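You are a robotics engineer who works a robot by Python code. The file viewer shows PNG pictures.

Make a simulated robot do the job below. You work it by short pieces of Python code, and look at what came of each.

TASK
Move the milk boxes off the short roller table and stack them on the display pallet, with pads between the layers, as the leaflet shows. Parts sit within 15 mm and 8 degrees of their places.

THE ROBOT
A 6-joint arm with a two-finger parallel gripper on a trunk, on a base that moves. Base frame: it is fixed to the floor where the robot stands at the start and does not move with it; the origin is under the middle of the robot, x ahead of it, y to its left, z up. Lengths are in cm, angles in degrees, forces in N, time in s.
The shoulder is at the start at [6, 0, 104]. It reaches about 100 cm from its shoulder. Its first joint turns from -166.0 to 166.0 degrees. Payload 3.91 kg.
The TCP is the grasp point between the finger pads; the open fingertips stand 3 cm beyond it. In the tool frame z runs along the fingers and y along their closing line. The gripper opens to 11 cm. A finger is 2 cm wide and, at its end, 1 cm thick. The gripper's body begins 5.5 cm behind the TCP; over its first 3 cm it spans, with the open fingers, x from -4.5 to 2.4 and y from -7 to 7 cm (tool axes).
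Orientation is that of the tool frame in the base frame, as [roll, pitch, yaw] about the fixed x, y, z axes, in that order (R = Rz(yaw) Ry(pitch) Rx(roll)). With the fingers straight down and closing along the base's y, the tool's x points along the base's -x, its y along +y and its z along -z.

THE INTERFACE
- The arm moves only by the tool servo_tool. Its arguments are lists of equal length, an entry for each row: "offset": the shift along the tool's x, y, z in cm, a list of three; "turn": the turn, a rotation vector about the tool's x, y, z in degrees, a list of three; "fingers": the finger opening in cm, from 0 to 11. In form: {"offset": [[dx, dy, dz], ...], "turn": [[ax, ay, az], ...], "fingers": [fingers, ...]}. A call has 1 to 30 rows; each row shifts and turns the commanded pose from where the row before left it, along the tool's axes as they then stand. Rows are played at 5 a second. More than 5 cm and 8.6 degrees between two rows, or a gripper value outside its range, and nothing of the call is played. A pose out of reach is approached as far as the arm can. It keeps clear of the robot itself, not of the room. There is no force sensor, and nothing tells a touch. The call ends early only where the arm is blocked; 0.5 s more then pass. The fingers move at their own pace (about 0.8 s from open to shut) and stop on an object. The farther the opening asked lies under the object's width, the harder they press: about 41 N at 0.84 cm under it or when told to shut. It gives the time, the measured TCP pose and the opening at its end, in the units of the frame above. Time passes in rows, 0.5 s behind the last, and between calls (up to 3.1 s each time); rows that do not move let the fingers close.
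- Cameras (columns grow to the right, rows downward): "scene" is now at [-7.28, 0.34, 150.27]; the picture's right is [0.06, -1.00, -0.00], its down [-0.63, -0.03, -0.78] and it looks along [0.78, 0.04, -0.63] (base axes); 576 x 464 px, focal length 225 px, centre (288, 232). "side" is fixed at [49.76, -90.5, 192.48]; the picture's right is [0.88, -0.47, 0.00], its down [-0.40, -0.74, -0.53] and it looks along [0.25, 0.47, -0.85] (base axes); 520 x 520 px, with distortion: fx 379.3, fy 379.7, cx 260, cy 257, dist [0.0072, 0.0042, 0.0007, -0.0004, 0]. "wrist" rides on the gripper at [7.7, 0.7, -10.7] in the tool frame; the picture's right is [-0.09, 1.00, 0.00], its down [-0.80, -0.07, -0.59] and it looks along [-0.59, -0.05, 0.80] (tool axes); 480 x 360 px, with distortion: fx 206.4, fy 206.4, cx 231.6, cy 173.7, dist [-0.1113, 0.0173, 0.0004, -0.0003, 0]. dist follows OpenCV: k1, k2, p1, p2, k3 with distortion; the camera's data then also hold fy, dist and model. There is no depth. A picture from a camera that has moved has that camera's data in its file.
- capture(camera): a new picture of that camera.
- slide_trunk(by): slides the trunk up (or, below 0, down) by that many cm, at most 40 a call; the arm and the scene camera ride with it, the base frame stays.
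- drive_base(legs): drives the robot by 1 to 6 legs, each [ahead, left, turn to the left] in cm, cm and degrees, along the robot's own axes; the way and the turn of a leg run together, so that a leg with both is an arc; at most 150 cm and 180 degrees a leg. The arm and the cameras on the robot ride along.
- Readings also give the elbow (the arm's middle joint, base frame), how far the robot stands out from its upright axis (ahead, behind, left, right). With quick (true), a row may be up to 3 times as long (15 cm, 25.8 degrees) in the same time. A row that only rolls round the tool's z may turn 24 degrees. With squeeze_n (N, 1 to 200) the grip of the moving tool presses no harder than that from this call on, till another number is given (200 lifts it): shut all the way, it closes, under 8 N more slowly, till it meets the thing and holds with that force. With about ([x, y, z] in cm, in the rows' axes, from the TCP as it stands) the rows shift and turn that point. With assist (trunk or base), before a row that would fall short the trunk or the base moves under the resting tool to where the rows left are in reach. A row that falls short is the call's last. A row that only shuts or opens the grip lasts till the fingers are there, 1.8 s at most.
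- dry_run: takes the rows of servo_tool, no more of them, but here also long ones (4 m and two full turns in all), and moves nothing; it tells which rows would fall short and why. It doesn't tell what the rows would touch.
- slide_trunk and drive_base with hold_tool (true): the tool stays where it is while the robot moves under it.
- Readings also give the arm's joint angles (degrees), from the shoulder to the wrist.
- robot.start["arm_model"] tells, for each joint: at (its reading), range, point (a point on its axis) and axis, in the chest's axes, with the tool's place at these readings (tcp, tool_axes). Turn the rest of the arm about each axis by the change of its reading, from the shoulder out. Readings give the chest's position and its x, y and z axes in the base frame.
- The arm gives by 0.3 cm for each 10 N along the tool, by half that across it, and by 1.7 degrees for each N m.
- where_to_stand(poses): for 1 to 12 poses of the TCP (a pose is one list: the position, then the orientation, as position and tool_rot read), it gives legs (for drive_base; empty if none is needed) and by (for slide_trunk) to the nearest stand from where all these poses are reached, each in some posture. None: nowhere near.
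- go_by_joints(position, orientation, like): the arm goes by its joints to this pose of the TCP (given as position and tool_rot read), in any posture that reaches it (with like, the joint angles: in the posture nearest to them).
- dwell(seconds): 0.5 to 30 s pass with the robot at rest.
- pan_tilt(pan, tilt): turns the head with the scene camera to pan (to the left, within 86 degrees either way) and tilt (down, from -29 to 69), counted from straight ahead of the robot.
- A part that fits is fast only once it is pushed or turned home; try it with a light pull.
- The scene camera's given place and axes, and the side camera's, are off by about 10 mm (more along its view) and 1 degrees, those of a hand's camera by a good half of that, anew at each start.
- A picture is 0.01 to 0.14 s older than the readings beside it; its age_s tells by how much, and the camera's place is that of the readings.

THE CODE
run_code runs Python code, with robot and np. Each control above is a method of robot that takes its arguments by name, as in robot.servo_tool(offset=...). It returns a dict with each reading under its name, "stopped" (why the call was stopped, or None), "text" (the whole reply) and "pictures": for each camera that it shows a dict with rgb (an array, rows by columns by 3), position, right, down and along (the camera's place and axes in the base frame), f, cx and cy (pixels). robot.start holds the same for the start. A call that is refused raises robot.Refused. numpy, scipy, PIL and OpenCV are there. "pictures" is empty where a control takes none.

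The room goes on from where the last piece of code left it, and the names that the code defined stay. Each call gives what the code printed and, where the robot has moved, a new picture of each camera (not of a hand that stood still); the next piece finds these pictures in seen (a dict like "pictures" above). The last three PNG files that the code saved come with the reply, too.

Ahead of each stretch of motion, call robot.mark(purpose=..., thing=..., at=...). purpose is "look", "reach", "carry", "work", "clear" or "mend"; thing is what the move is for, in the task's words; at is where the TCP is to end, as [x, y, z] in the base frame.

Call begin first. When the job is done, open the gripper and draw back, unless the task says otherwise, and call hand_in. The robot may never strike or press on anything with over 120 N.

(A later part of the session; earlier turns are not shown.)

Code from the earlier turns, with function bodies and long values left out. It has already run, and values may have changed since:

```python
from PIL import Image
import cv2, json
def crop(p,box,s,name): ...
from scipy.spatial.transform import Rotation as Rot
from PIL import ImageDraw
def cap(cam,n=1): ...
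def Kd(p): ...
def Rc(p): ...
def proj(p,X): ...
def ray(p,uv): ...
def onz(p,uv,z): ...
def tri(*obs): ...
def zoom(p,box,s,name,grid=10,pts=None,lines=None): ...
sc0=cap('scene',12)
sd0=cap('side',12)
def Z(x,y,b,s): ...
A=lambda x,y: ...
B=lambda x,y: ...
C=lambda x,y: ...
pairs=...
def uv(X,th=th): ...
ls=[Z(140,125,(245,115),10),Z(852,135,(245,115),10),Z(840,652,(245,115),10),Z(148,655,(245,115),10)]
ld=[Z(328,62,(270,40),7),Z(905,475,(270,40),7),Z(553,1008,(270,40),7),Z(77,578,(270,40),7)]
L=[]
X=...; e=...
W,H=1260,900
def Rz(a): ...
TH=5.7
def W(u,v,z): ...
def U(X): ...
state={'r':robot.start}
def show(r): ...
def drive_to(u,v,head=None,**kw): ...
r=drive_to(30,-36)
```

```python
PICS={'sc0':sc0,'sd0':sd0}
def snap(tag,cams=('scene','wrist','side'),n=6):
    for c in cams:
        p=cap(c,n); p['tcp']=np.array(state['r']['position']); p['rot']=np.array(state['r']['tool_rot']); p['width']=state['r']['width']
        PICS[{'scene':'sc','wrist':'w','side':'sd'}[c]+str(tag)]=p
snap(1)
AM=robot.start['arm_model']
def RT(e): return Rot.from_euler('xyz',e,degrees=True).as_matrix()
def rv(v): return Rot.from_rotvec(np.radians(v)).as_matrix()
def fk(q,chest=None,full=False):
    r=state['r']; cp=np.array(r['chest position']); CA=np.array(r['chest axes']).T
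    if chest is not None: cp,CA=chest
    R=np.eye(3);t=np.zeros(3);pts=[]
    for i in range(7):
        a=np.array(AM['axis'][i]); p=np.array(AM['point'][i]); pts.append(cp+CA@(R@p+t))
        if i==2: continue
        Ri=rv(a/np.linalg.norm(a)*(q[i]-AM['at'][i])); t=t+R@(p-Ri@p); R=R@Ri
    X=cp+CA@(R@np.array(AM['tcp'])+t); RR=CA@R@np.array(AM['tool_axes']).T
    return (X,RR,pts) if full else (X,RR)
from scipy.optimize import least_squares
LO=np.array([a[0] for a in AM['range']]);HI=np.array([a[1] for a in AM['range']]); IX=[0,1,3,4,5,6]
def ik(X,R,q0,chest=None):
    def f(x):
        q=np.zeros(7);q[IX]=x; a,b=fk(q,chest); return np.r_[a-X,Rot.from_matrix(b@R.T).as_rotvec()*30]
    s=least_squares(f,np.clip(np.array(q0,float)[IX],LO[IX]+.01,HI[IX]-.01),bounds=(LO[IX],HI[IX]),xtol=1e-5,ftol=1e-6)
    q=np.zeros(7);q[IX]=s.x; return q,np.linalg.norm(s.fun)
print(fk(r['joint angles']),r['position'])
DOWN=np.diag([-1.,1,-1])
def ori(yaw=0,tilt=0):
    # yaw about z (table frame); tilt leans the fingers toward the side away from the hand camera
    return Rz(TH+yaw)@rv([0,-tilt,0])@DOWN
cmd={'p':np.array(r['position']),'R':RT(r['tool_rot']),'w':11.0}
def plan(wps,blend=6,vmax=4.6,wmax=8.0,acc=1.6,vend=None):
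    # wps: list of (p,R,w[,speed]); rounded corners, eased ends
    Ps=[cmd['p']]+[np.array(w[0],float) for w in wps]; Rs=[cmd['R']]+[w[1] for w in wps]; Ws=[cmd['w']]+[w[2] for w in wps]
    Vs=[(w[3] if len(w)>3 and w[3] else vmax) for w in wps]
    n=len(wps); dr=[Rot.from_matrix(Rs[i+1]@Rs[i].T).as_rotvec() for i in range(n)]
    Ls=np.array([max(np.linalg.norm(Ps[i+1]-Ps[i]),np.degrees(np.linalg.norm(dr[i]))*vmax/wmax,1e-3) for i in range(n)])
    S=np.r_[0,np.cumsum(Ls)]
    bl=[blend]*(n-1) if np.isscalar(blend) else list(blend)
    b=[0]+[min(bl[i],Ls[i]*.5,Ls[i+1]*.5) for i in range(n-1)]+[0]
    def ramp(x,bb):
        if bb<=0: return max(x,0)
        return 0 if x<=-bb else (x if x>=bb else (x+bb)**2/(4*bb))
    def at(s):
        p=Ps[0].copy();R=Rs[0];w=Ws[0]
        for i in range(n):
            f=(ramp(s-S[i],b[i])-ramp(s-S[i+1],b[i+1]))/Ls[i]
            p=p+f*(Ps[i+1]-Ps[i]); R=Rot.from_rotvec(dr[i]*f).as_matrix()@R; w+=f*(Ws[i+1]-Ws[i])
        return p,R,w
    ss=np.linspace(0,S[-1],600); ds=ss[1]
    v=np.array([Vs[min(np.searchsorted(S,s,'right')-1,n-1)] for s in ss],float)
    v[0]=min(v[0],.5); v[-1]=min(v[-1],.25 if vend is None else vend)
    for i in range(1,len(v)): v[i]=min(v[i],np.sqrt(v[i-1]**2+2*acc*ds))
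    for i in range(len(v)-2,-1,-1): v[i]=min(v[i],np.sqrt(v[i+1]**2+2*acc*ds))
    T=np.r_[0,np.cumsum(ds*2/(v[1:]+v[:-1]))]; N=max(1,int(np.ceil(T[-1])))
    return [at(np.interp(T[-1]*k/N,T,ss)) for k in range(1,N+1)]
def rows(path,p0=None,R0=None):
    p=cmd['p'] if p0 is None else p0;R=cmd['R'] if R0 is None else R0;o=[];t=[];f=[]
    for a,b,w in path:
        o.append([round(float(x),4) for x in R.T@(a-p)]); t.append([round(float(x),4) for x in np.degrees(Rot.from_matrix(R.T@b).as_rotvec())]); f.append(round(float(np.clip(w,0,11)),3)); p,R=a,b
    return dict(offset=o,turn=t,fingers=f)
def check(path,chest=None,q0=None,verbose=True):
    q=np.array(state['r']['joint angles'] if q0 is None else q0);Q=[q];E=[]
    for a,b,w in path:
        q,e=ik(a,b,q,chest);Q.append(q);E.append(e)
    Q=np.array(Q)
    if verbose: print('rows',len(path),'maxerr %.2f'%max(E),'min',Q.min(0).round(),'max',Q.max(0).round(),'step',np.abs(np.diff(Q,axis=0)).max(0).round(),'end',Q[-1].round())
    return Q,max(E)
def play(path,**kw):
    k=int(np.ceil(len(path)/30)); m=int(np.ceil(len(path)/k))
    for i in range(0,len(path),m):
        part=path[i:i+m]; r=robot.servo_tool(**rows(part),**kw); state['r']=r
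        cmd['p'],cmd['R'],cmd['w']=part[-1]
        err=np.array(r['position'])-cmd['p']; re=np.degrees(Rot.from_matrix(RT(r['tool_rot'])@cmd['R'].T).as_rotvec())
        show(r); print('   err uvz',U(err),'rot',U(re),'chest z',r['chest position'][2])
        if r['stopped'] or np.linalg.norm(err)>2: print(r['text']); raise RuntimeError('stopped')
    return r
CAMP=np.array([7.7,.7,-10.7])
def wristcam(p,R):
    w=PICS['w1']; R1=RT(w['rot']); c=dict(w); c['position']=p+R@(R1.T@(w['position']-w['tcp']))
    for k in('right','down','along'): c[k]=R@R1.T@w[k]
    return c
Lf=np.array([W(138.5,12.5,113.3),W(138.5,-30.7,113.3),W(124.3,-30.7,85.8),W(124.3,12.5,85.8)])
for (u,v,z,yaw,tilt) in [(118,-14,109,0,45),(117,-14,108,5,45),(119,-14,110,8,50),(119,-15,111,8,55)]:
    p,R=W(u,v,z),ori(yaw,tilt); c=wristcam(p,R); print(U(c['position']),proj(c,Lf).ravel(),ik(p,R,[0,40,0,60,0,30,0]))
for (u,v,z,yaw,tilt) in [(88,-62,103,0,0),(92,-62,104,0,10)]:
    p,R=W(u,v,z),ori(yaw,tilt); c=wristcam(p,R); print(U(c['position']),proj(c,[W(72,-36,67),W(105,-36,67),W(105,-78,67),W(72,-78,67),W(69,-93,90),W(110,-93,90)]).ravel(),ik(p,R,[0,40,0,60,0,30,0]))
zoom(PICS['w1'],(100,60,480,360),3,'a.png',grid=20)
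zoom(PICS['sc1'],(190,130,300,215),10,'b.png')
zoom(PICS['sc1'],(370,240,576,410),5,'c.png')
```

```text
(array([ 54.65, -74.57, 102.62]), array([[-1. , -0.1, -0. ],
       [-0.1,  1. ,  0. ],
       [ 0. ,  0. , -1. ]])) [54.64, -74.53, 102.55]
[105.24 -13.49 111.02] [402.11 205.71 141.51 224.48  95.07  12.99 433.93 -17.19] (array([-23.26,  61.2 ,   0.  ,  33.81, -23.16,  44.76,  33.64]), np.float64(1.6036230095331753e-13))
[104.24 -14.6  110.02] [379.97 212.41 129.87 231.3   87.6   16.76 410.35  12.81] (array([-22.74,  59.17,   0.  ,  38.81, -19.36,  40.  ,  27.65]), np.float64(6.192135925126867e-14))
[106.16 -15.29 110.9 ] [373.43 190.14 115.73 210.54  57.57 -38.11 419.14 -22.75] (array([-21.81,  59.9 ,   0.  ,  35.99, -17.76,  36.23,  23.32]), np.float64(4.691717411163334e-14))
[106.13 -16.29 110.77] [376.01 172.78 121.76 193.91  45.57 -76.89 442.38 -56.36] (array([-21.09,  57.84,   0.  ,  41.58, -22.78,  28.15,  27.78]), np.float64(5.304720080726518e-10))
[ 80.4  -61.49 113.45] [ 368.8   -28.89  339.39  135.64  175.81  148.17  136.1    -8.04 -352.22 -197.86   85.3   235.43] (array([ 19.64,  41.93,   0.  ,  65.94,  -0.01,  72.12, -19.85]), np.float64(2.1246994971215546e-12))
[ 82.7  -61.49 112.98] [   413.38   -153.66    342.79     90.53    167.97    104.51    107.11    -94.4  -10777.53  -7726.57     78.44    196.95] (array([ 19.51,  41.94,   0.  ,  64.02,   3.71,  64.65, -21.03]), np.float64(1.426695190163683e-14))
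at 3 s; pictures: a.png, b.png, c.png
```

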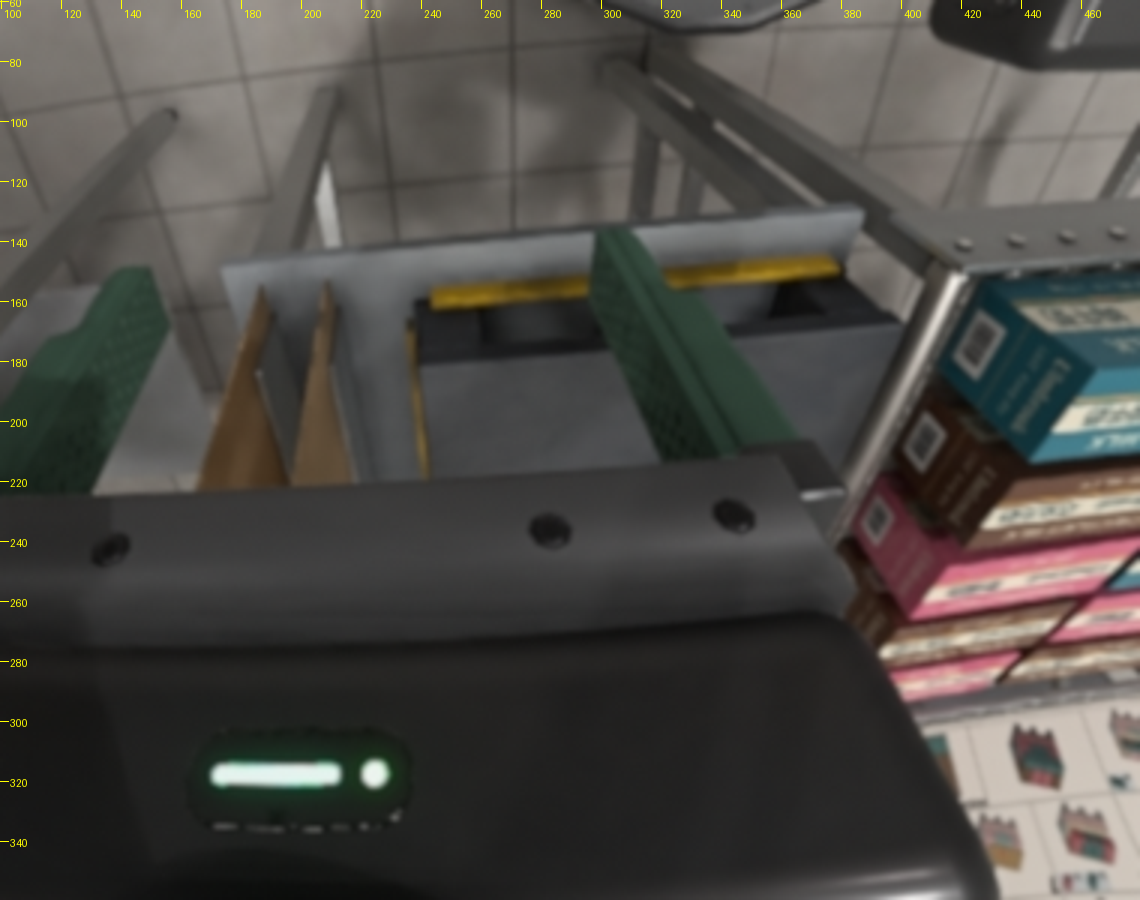

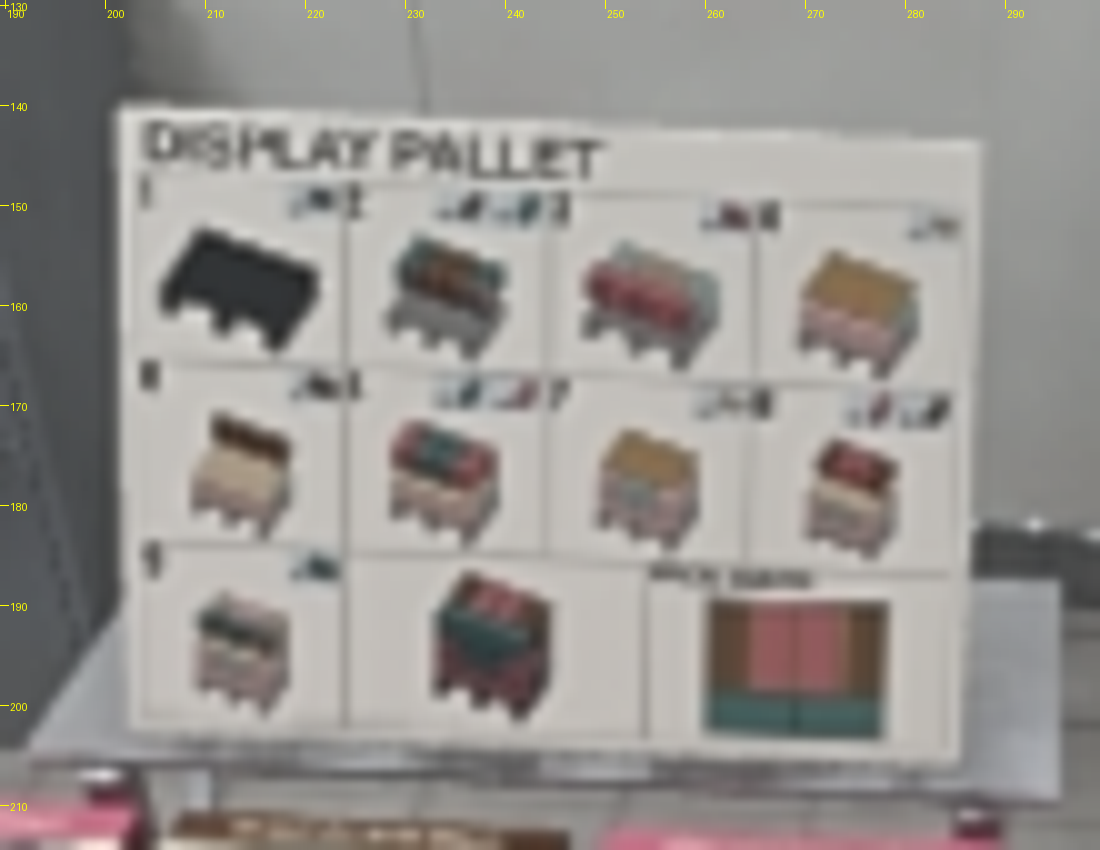

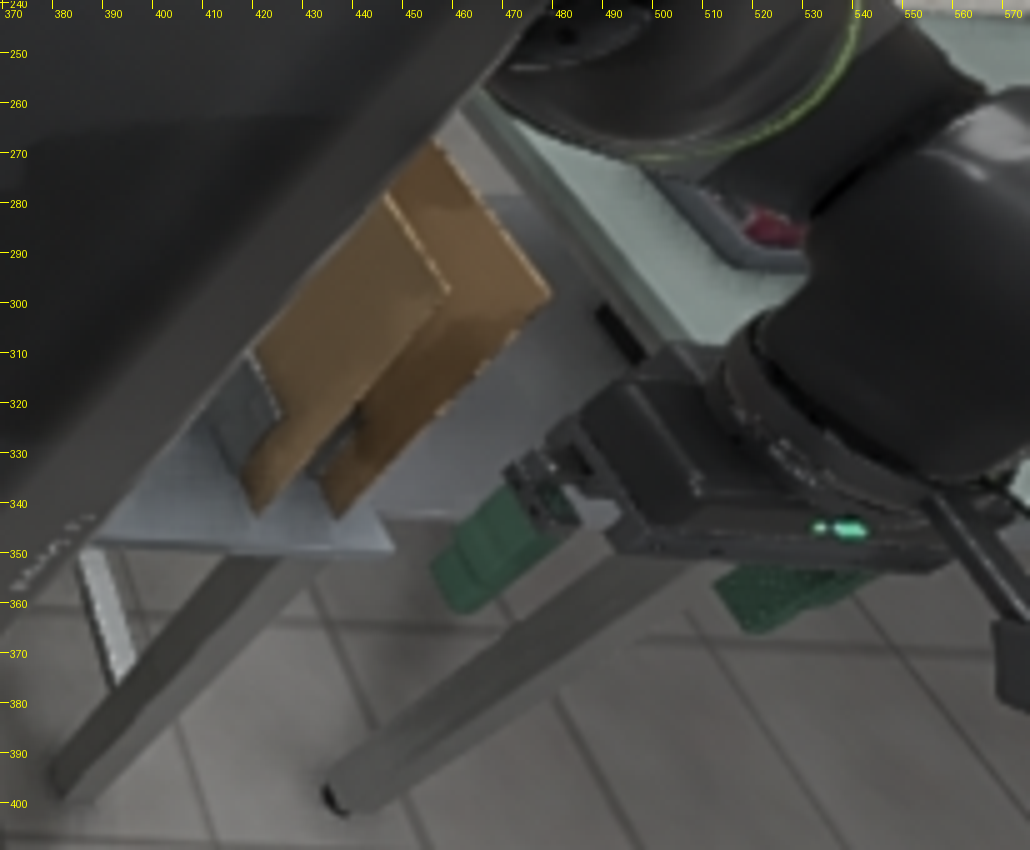

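```python
p,R=W(78,-58,105),ori(3,10); c=wristcam(p,R); print(proj(c,[W(72,-36,67),W(105,-36,67),W(105,-78,67),W(72,-78,67),W(69,-93,90),W(110,-93,90)]).ravel())
path=plan([(p,R,10.0)]); check(path)
robot.mark(purpose='look',thing='leaflet',at=[float(a) for a in W(117,-14,108)])
play(path); snap(2)
zoom(PICS['w2'],(0,0,480,260),3,'a.png',grid=20)
```

```text
[ 343.69    1.77  309.04  139.94  163.88  145.52  122.02   10.73 -143.16    7.14   90.77  225.42]
rows 11 maxerr 0.00 min [ 21.  21.   0.  90.   0.  57. -67.] max [ 67.  27.   0.  96.   5.  62. -27.] step [6. 1. 0. 2. 1. 1. 5.] end [ 21.  25.   0.  90.   5.  57. -27.]
t 6.9 pos [83.45, -49.95, 105.03] uvz [ 78.08 -57.99 105.03] rot [179.7, 10.0, -171.7] w 10.01 q [21.2, 24.6, 0.0, 89.5, 5.2, 57.0, -26.6] base [33.11, -33.09, 5.5] stopped None
   err uvz [0.08 0.01 0.03] rot [ 0.3   0.01 -0.35] chest z 103.95
at 7 s; pictures: scene, wrist, side, a.png
```

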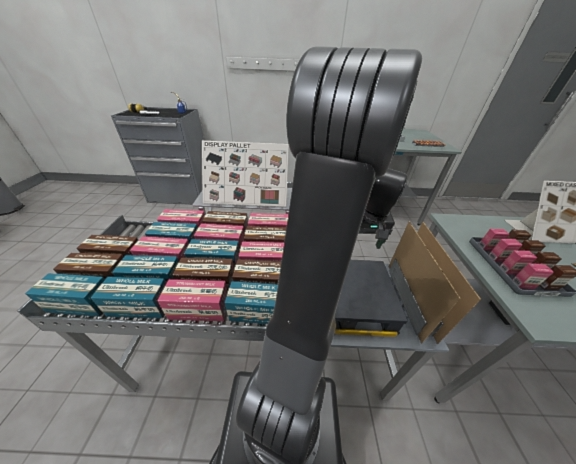

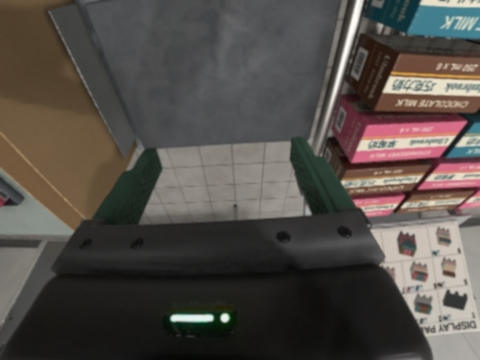

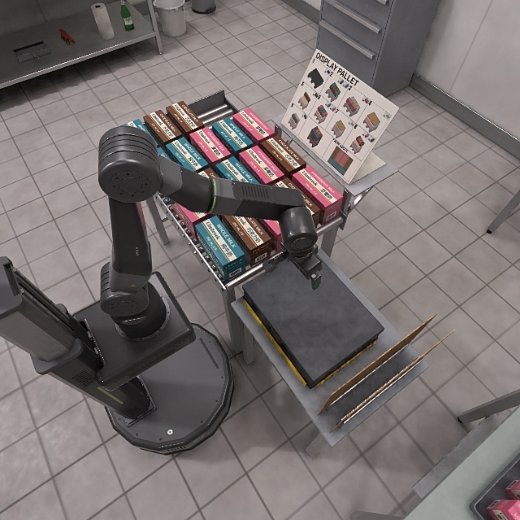

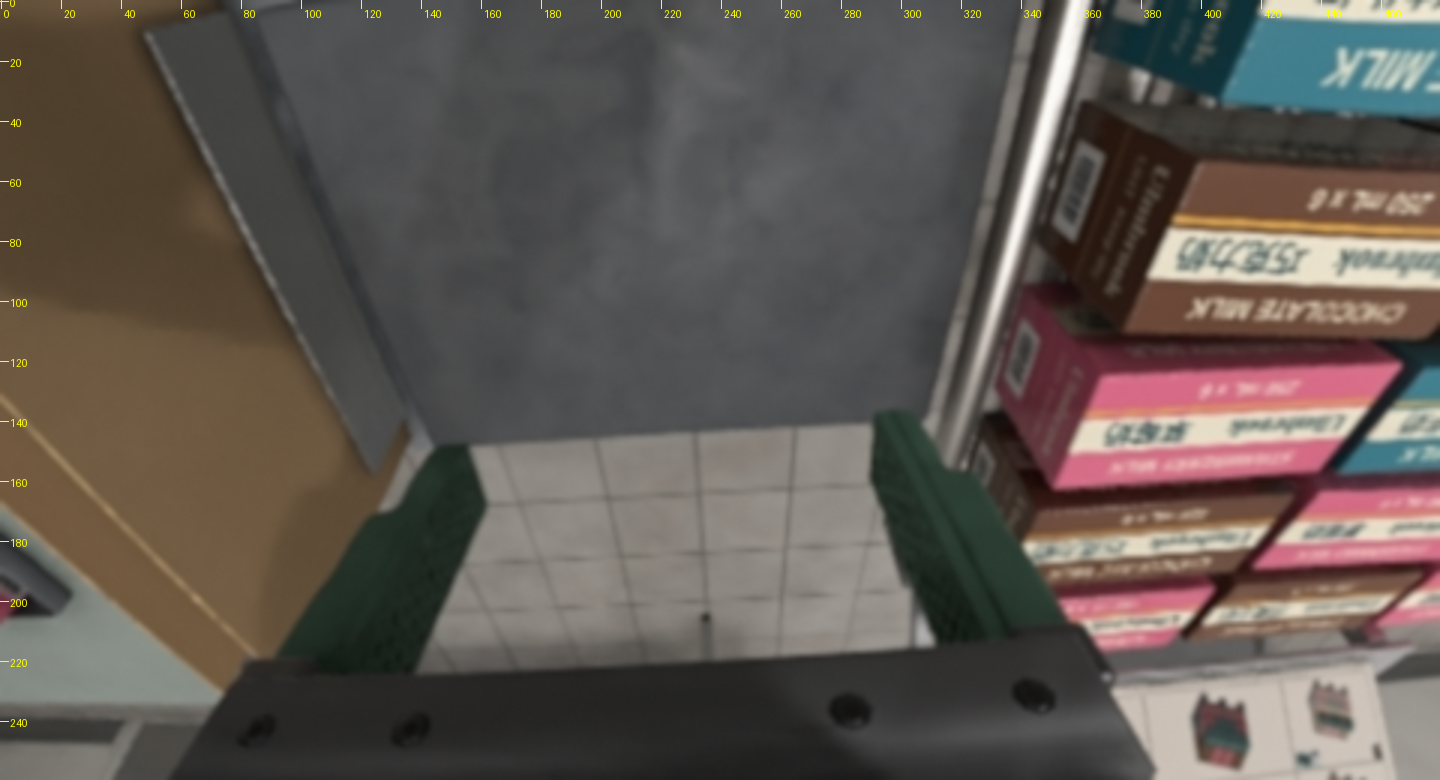

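```python
p,R=W(118,-14,107),ori(5,48); c=wristcam(p,R); print(U(c['position']),proj(c,Lf).ravel())
path=plan([(p,R,10.0)]); check(path)
play(path); snap(3,n=12)
zoom(PICS['w3'],(40,0,460,240),3.4,'a.png',grid=20)
```

```text
[105.15 -14.61 108.35] [382.75 211.33 128.09 231.78  75.19   7.01 424.44   2.06]
rows 16 maxerr 0.00 min [-22.  25.   0.  40. -23.  33. -27.] max [21. 60.  0. 90.  5. 57. 31.] step [4. 4. 0. 7. 3. 3. 5.] end [-22.  60.   0.  40. -23.  35.  31.]
t 11.1 pos [118.96, -2.3, 107.04] uvz [118.14 -14.1  107.04] rot [179.8, 48.0, -169.5] w 10.01 q [-22.4, 60.1, 0.0, 40.2, -22.5, 34.9, 30.5] base [33.11, -33.09, 5.5] stopped None
   err uvz [ 0.14 -0.1   0.04] rot [ 0.13  0.01 -0.05] chest z 103.82
at 11 s; pictures: scene, wrist, side, a.png
```

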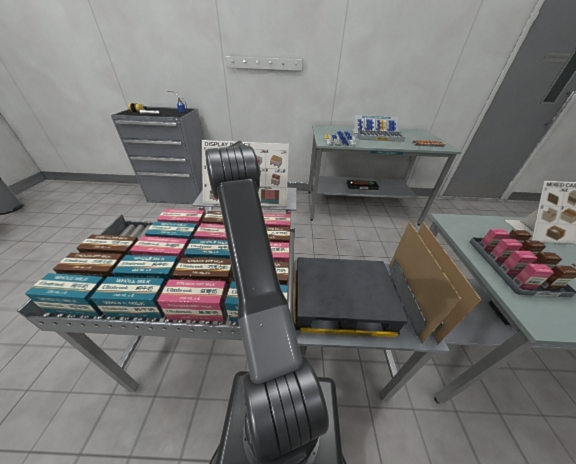

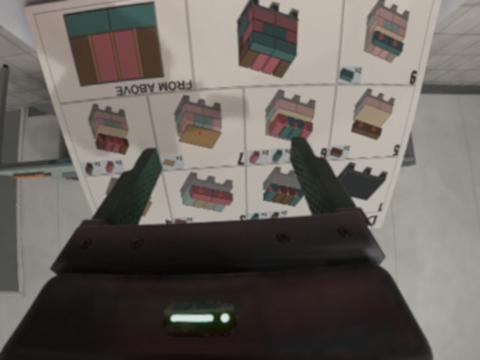

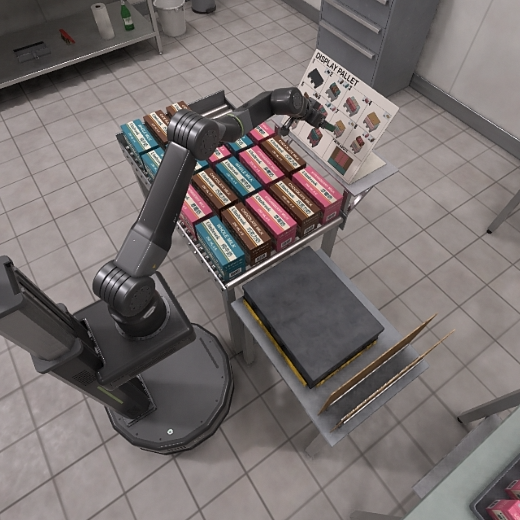

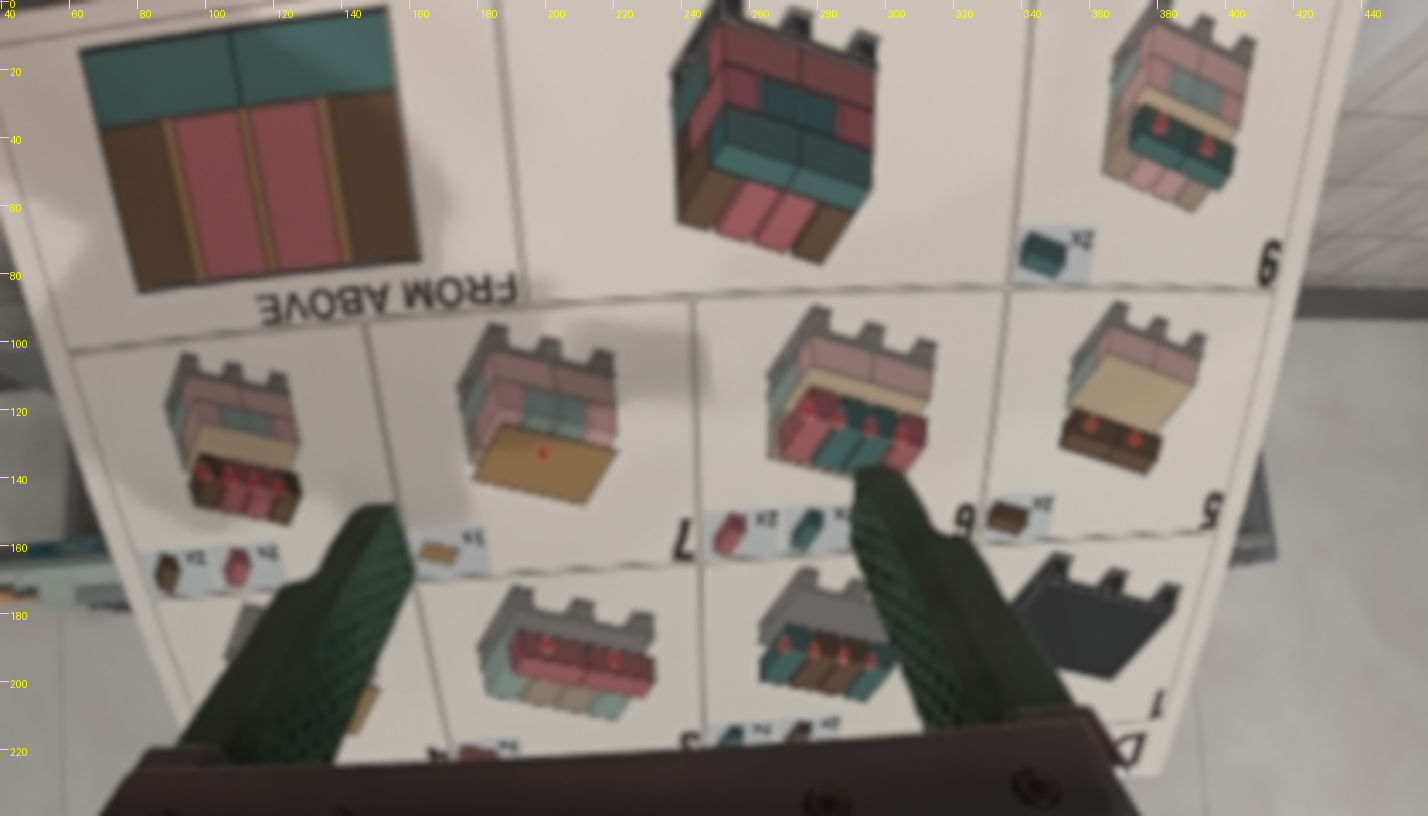

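```python
w3=PICS['w3']
def undist(p,uvs):
    K,d=Kd(p); return cv2.undistortPointsIter(np.array(uvs,float).reshape(-1,1,2),K,d,None,None,(3,100,1e-9)).reshape(-1,2)
def rect(p,quad,Wd,Hd,m=40):
    n=undist(p,quad); Hm=cv2.getPerspectiveTransform(np.float32([(m,m),(m+Wd,m),(m+Wd,m+Hd),(m,m+Hd)]),np.float32(n))
    g=np.stack(np.meshgrid(np.arange(Wd+2*m),np.arange(Hd+2*m)),-1).reshape(-1,2).astype(float)
    h=np.c_[g,np.ones(len(g))]@Hm.T; h/=h[:,2:]
    q=proj(p,p['position']+h@np.linalg.inv(Rc(p)).T).reshape(Hd+2*m,Wd+2*m,2).astype(np.float32)
    return cv2.remap(p['rgb'],q[...,0],q[...,1],cv2.INTER_CUBIC)
D=lambda x,y:Z(x,y,(40,0),3.4)
im=rect(w3,[D(422,262),D(138,294),D(79,50),D(388,5)],1000,750)
zoom(np.clip(im*1.6,0,255).astype(np.uint8),(0,0,1080,830),1,'a.png',grid=50)
im=np.rot90(w3['rgb'][0:225,165:420],2); zoom(np.clip(im*1.25,0,255).astype(np.uint8),(0,0,255,225),5.5,'b.png',grid=0)
zoom(PICS['sc3'],(280,210,490,360),6.5,'c.png')
```

```text
at 11 s; pictures: a.png, b.png, c.png
```

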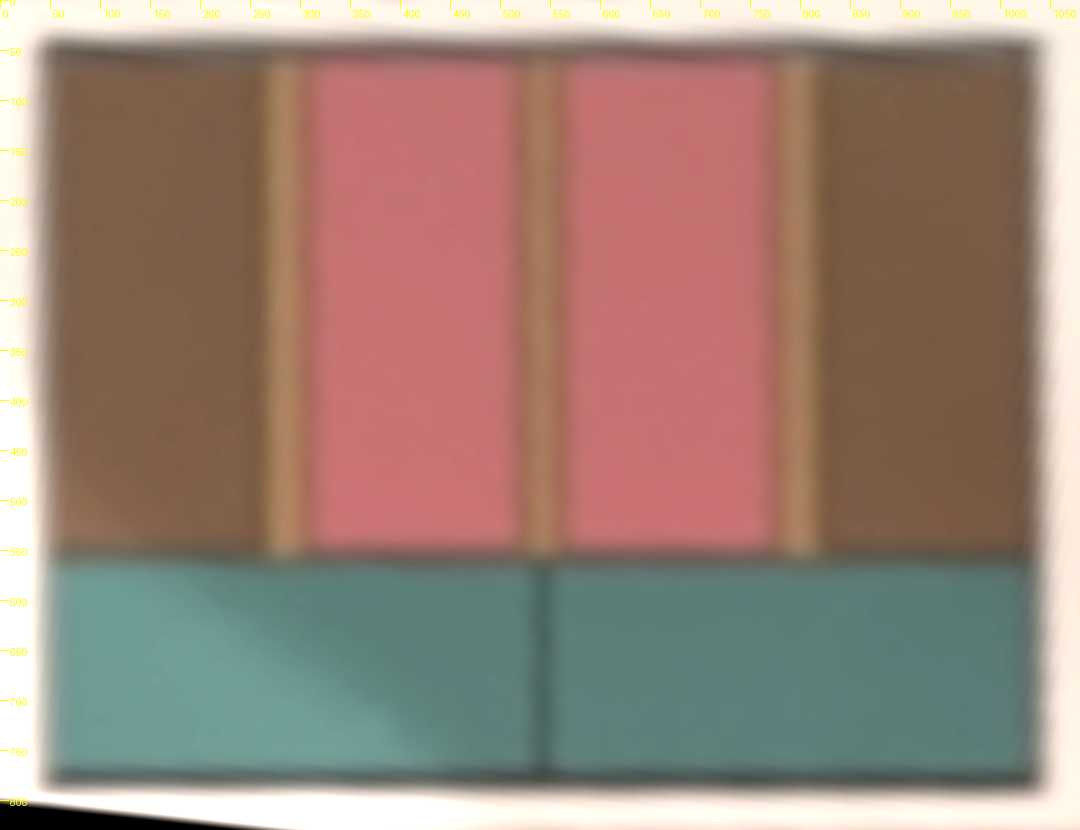

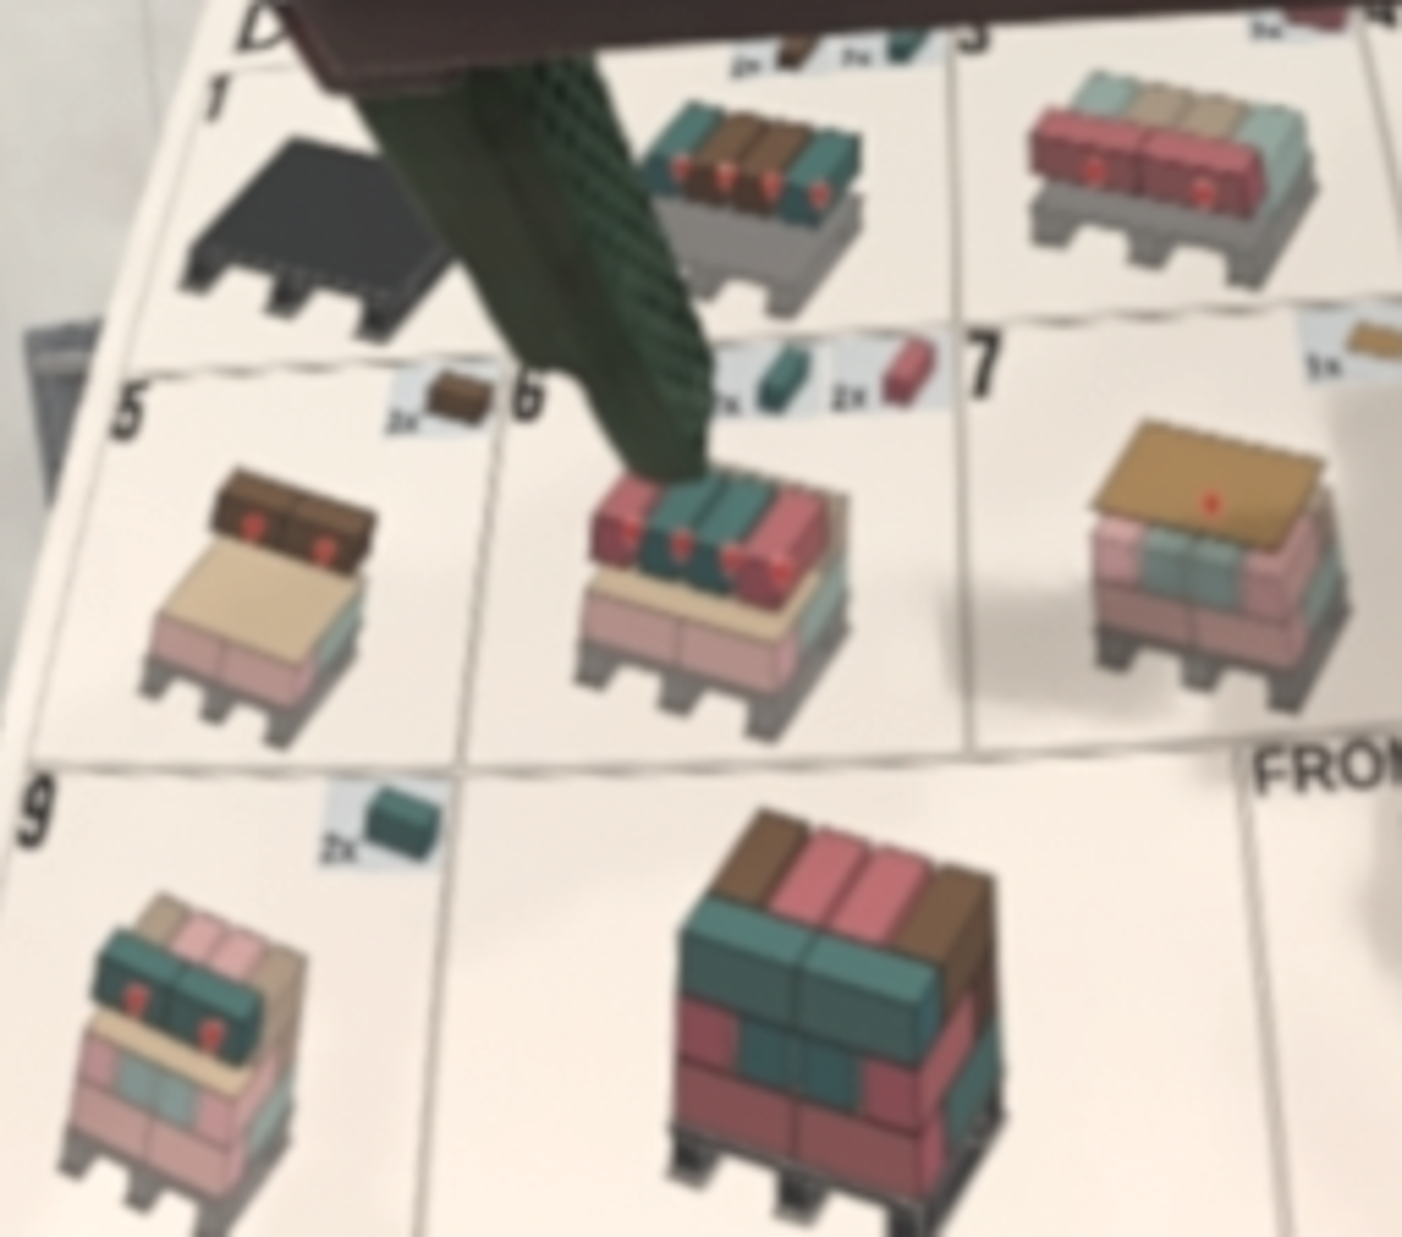

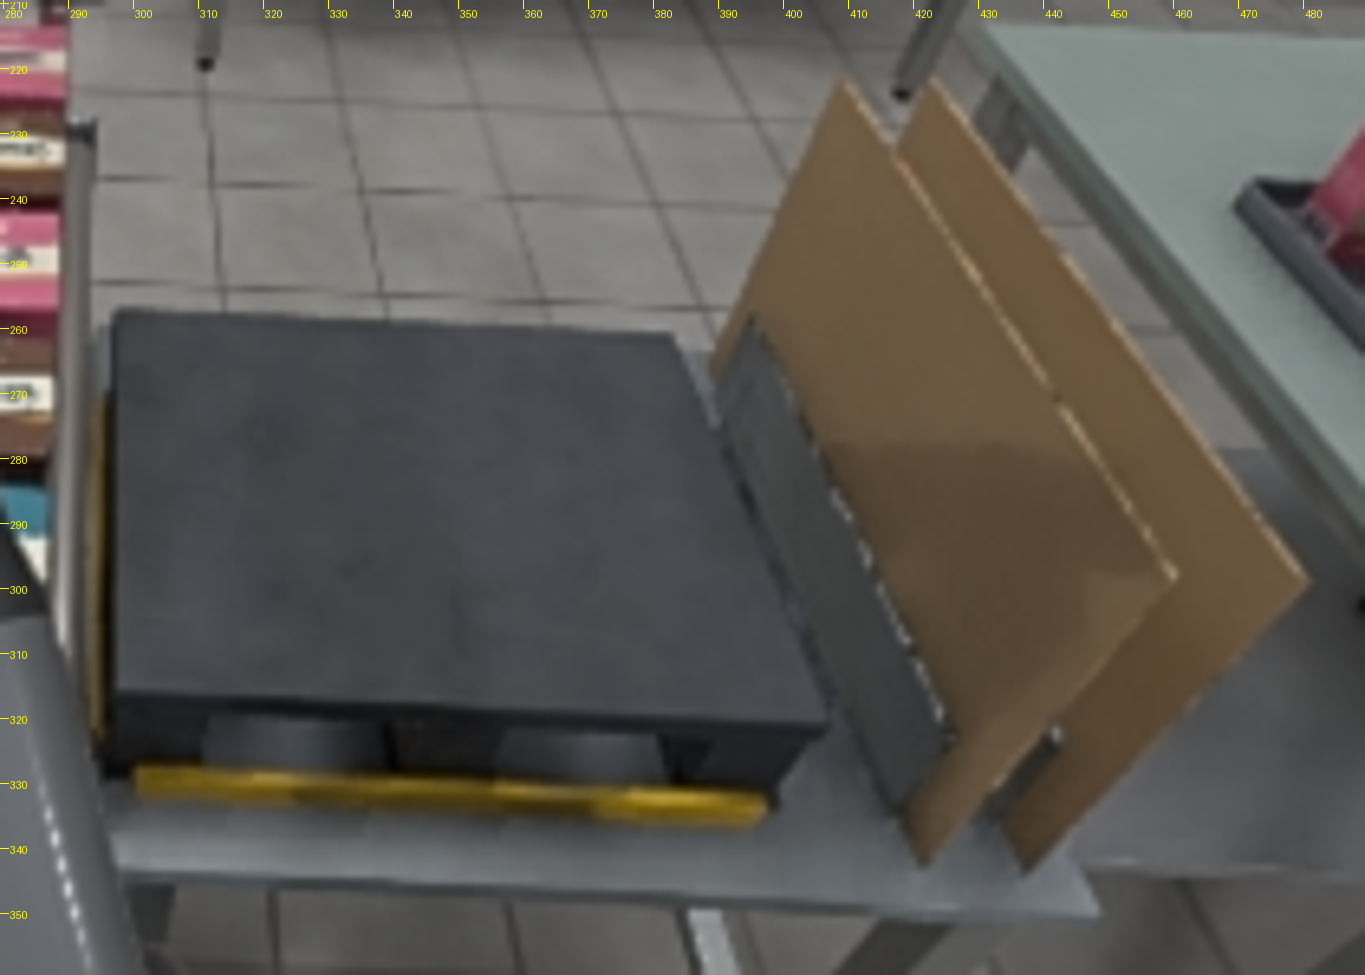

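```python
PICS['w0']=dict(robot.start['pictures']['wrist']); PICS['w0'].update(tcp=np.array(robot.start['position']),rot=np.array(robot.start['tool_rot']),width=11)
def ortho(p,z,ur,vr,s):
    us=np.arange(ur[1],ur[0],-1/s); vs=np.arange(vr[1],vr[0],-1/s)
    V,Uu=np.meshgrid(vs,us); X=np.c_[Uu.ravel(),V.ravel(),np.full(V.size,z)]@Rz(TH).T
    q=proj(p,X); c=(X-p['position'])@Rc(p).T; bad=(c[:,2]<=0)|(np.hypot(c[:,0],c[:,1])>2.2*c[:,2]); q[bad]=-10
    q=q.reshape(*V.shape,2).astype(np.float32)
    return cv2.remap(p['rgb'],q[...,0],q[...,1],cv2.INTER_CUBIC)
def ortho_img(p,z,ur,vr,s,grid=20,gain=1):
    im=Image.fromarray(np.clip(ortho(p,z,ur,vr,s)*float(gain),0,255).astype(np.uint8)); d=ImageDraw.Draw(im)
    for u in range(int(np.ceil(ur[0]/grid))*grid,int(ur[1])+1,grid):
        y=(ur[1]-u)*s; d.line([(0,y),(8,y)],fill=(255,255,0)); d.text((10,y-4),str(u),fill=(255,255,0))
    for v in range(int(np.ceil(vr[0]/grid))*grid,int(vr[1])+1,grid):
        x=(vr[1]-v)*s; d.line([(x,0),(x,8)],fill=(255,255,0)); d.text((x+2,8),str(v),fill=(255,255,0))
    return im
def tile(ims,n,name):
    w,h=ims[0].size; out=Image.new('RGB',(w*n,h*int(np.ceil(len(ims)/n))))
    for i,im in enumerate(ims): out.paste(im,((i%n)*w,(i//n)*h))
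    out.save(name)
tile([ortho_img(PICS[k],0,(-60,220),(-160,160),1.6,grid=40) for k in ('sc0','sc3','sd0','w0','w1','w2')],3,'a.png')
for k in ('w0','w1','w2','w3'):
    p=PICS[k]; R=RT(p['rot']); print(k,R.T@(p['position']-p['tcp']),(Rc(p)@R).round(4).ravel()*100)
for k in ('sc0','sc1','sc2','sc3'): p=PICS[k]; print(k,p['position'],Rc(p).ravel()*100)
```

```text
w0 [  7.65   0.75 -10.52] [ -8.87  99.6    0.03 -80.16  -7.12 -59.37 -59.14  -5.3   80.46]
w1 [  7.6    0.51 -10.45] [ -8.92  99.6   -0.32 -80.2   -7.37 -59.28 -59.07  -5.03  80.53]
w2 [  7.64   0.68 -10.6 ] [ -8.85  99.6   -0.07 -80.19  -7.16 -59.31 -59.09  -5.19  80.51]
w3 [  7.78   0.95 -10.49] [ -8.66  99.63  -0.04 -80.09  -6.99 -59.47 -59.25  -5.12  80.4 ]
sc0 [ -7.28   0.34 150.27] [  5.57 -99.84  -0.13 -62.82  -3.4  -77.73  77.61   4.41 -62.91]
sc1 [ 26.04 -33.34 150.27] [ 15.09 -98.85  -0.14 -62.21  -9.38 -77.73  76.83  11.82 -62.91]
sc2 [ 26.15 -33.2  150.28] [ 15.09 -98.85  -0.06 -62.26  -9.46 -77.68  76.78  11.76 -62.98]
sc3 [ 26.31 -32.97 150.28] [ 15.09 -98.85   0.08 -62.34  -9.58 -77.6   76.72  11.66 -63.07]
at 11 s; pictures: a.png
```

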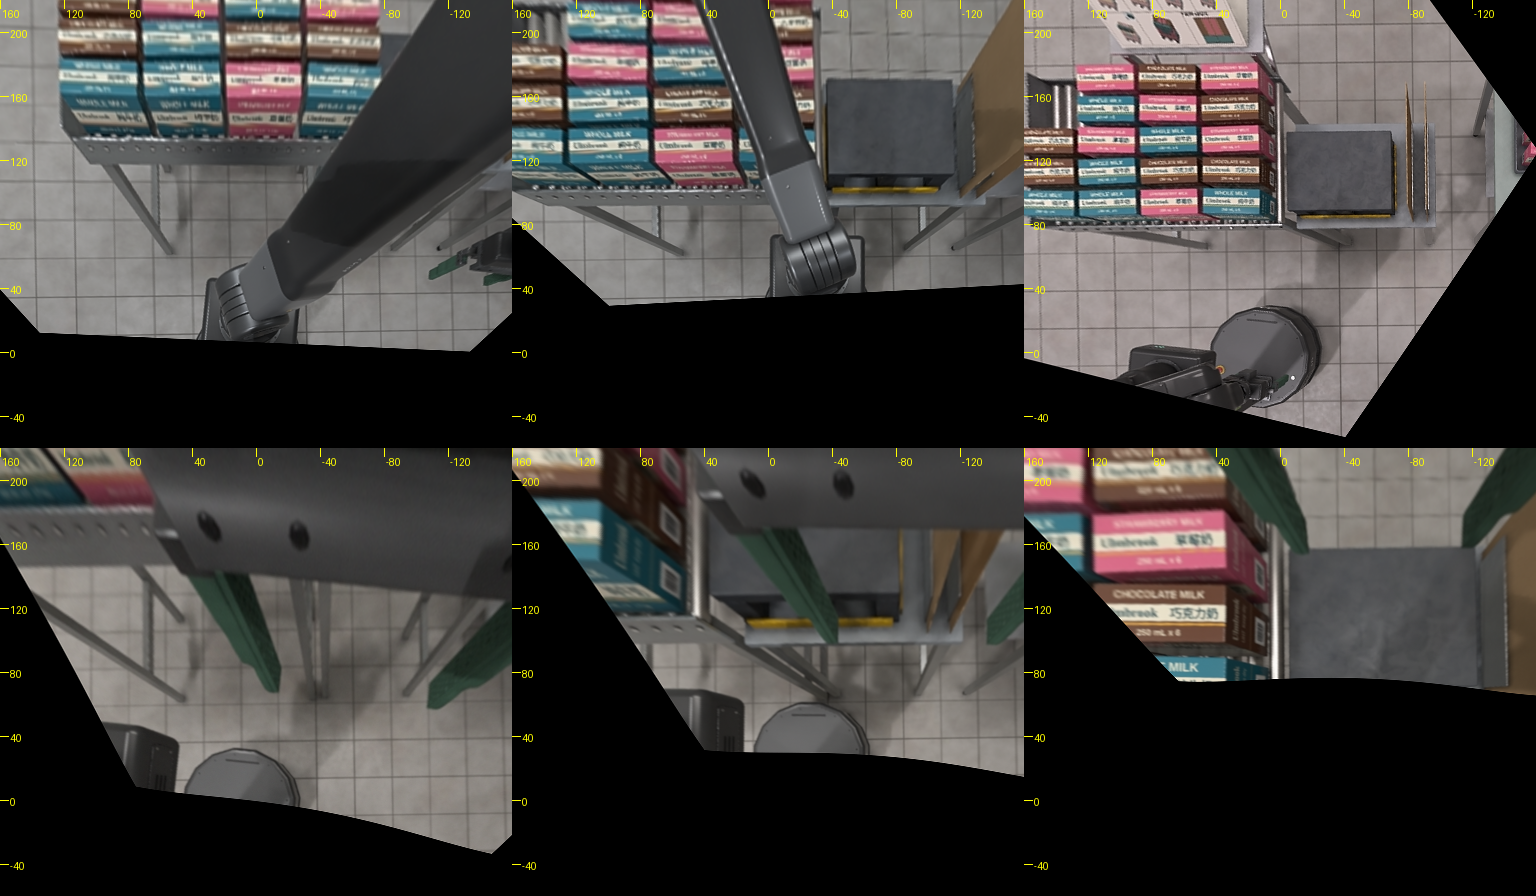

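```python
E=lambda x,y:Z(x,y,(280,210),6.5); F1=lambda x,y:Z(x,y,(100,60),3); F2=lambda x,y:Z(x,y,(0,0),3)
OBS={'pFL':[('sd0',C(111,260)),('sc3',E(115,688)),('w1',F1(903,323))],
'pBL':[('sd0',C(443,55)),('sc3',E(116,310))],
'pBR':[('sd0',C(823,466)),('sc3',E(672,333))],
'pFR':[('sd0',C(466,731)),('sc3',E(826,723)),('w1',F1(420,364))],
'a_tf':[('sd0',C(556,798)),('sc3',E(1176,574))],'a_tb':[('sd0',C(1088,388)),('sc3',E(845,78))],
'a_bf':[('sd0',C(490,902)),('sc3',E(924,868)),('w1',F1(327,282))],
'b_tf':[('sd0',C(607,922)),('sc3',E(1309,579))],'b_tb':[('sd0',C(1176,472)),('sc3',E(932,76))],
'b_bf':[('sd0',C(551,988)),('sc3',E(1027,874)),('w1',F1(262,285))],
'sFR':[('sd0',C(560,1057)),('sc3',E(1101,915)),('w1',F1(222,265)),('sc0',Z(555,376,(330,180),4))],
'42FR':[('sd0',B(705,822)),('w2',F2(1197,157)),('sc0',A(1060,291))],'42BR':[('sd0',B(806,767)),('w2',F2(1125,333)),('sc0',A(1033,234))],
'43FR':[('sd0',B(838,749)),('w2',F2(1100,366)),('sc0',A(1032,222))],'43BR':[('sd0',B(935,688)),('w2',F2(1057,489)),('sc0',A(1008,174))],
'43FL':[('sd0',B(676,573)),('w2',F2(1402,361)),('sc0',A(833,226))],'43BL':[('sd0',B(768,523)),('w2',F2(1318,472)),('sc0',A(828,176))],
'41FR':[('sd0',B(567,903)),('w1',F1(1093,372))],'41BR':[('sd0',B(675,844)),('w1',F1(1030,462)),('w2',F2(1222,92)),('sc0',A(1069,299))],
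}
for i,(a,b) in enumerate(pairs): OBS['q%d'%i]=[('sc0',A(*a)),('sd0',B(*b))]
G=lambda x,y:Z(x,y,(190,130),10)
for n,a,b,c in zip(('lTL','lTR','lBR','lBL'),ls,ld,[G(117,108),G(983,141),G(960,763),G(128,731)]): OBS[n]=[('sc0',a),('sd0',b),('sc1',c)]
OBS['lTL'].append(('w3',D(1160,775)))
R0=lambda x,y:(x,y)
# the 'from above' panel corners
Hs=cv2.getPerspectiveTransform(np.float32([(0,0),(1260,0),(1260,900),(0,900)]),np.float32(ld))
hs=lambda x,y:tuple(cv2.perspectiveTransform(np.float32([[[x,y]]]),Hs)[0,0])
for n,a,b,c in zip(('fTL','fTR','fBR','fBL'),[D(422,262),D(138,294),D(79,50),D(388,5)],[hs(871,669),hs(1147,669),hs(1147,876),hs(871,876)],[G(707,600),G(889,602),G(881,740),G(704,734)]):
    OBS[n]=[('w3',a),('sd0',b),('sc1',c)]
def kind(k): return 'sd' if k.startswith('sd') else 'sc' if k.startswith('sc') else 'w'
def corr(p,d):
    q=dict(p); R=Rc(p); u_,_,vt=np.linalg.svd(R); R=u_@vt
    q['position']=p['position']+d[:3]@R; R2=rv(d[3:6]).T@R; q['right'],q['down'],q['along']=R2; return q
names=list(OBS); X0=np.array([tri(*[(PICS[k],u) for k,u in OBS[n]])[0] for n in names])
def res(x):
    cal={'sd':x[:6],'sc':x[6:12],'w':x[12:18]}; X=x[18:].reshape(-1,3); cs={}
    r=[x[:3]/1,x[3:6]/.7,x[6:9]/1,x[9:12]/.7,x[12:15]/.5,x[15:18]/.5]
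    for n,P_ in zip(names,X):
        for k,u in OBS[n]:
            if k not in cs: cs[k]=corr(PICS[k],cal[kind(k)])
            r.append((proj(cs[k],P_)[0]-u)/.5)
    return np.concatenate(r)
s=least_squares(res,np.r_[np.zeros(18),X0.ravel()],loss='soft_l1')
print(s.x[:18].reshape(3,6),np.sqrt(np.mean(s.fun[18:]**2))*.5)
CAL={'sd':s.x[:6],'sc':s.x[6:12],'w':s.x[12:18]}
PT=dict(zip(names,s.x[18:].reshape(-1,3)))
for n in names: print(n,U(PT[n]),[round(float(np.linalg.norm(proj(corr(PICS[k],CAL[kind(k)]),PT[n])[0]-u)),1) for k,u in OBS[n]])
cc=lambda k:corr(PICS[k],CAL[kind(k)])
tile([ortho_img(cc(k),0,(-60,220),(-160,160),1.6,grid=20) for k in ('sc0','sc3','sd0','w0','w1','w2')],3,'a.png')
```

```text
[[-0.43  0.86 -0.76  0.12 -0.3  -0.18]
 [ 1.74 -0.05  1.03  0.41  0.99 -1.2 ]
 [ 0.04 -0.11 -0.56 -0.06  0.32 -0.22]] 0.4442872560516764
pFL [ 68.5  -40.28  75.61] [0.5, 0.3, 0.1]
pBL [ 98.   -39.66  75.71] [0.1, 0.1]
pBR [ 98.77 -79.07  75.82] [0.1, 0.2]
pFR [ 69.15 -79.5   75.5 ] [0.1, 0.2, 0.1]
a_tf [ 65.97 -87.19  94.72] [0.1, 0.1]
a_tb [104.78 -86.58  94.5 ] [0.3, 0.6]
a_bf [ 66.25 -87.23  66.46] [0.2, 0.7, 0.5]
b_tf [ 64.76 -92.82  94.06] [1.1, 5.2]
b_tb [105.15 -92.58  94.42] [0.1, 0.2]
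b_bf [ 66.3  -93.14  66.17] [0.2, 0.4, 0.2]
sFR [ 64.38 -96.42  65.6 ] [0.5, 0.8, 0.3, 0.3]
42FR [ 75.29 -35.46  86.87] [0.9, 0.1, 0.4]
42BR [ 83.99 -35.25  86.95] [0.8, 0.2, 0.3]
43FR [ 86.23 -35.62  86.76] [0.9, 0.4, 0.4]
43BR [ 94.89 -35.1   87.33] [0.1, 0.1, 0.1]
43FL [ 85.74 -15.57  86.74] [0.4, 0.1, 0.4]
43BL [ 94.06 -15.88  87.35] [0.8, 0.2, 0.4]
41FR [ 64.69 -35.86  87.13] [0.3, 0.1]
41BR [ 72.63 -36.09  87.51] [0.4, 0.9, 0.5, 1.3]
q0 [63.76 47.56 87.01] [0.4, 0.5]
q1 [63.55 27.79 86.96] [0.0, 0.0]
q2 [71.98 46.97 87.42] [0.0, 0.0]
q3 [71.9  27.7  87.27] [0.3, 0.3]
q4 [63.94  5.11 86.94] [0.4, 0.4]
q5 [ 64.72 -14.58  86.53] [0.8, 0.7]
q6 [72.29  5.01 87.41] [0.4, 0.3]
q7 [ 72.75 -14.63  87.37] [0.1, 0.0]
q8 [107.44 -15.38  86.5 ] [0.1, 0.0]
q9 [107.67 -35.24  87.04] [0.6, 0.3]
q10 [115.33 -15.67  87.34] [0.4, 0.2]
q11 [115.77 -35.04  87.66] [0.2, 0.1]
q12 [106.56  27.05  87.09] [0.2, 0.2]
q13 [106.81   7.43  87.02] [0.1, 0.0]
q14 [114.6   26.92  87.7 ] [0.2, 0.1]
q15 [115.42   7.79  87.31] [0.4, 0.3]
lTL [134.47   9.66 115.17] [0.6, 0.3, 0.2, 0.2]
lTR [134.81 -32.49 115.41] [0.1, 0.2, 0.2]
lBR [120.2  -32.71  89.38] [0.1, 0.2, 0.2]
lBL [119.56   9.44  89.22] [0.0, 0.1, 0.1]
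fTL [123.81 -19.71  96.08] [0.0, 0.1, 0.4]
fTR [124.03 -28.82  96.09] [0.0, 0.1, 0.1]
fBR [120.61 -28.87  90.24] [0.1, 0.4, 0.3]
fBL [120.38 -19.8   90.2 ] [0.0, 0.1, 0.1]
at 11 s; pictures: a.png
```

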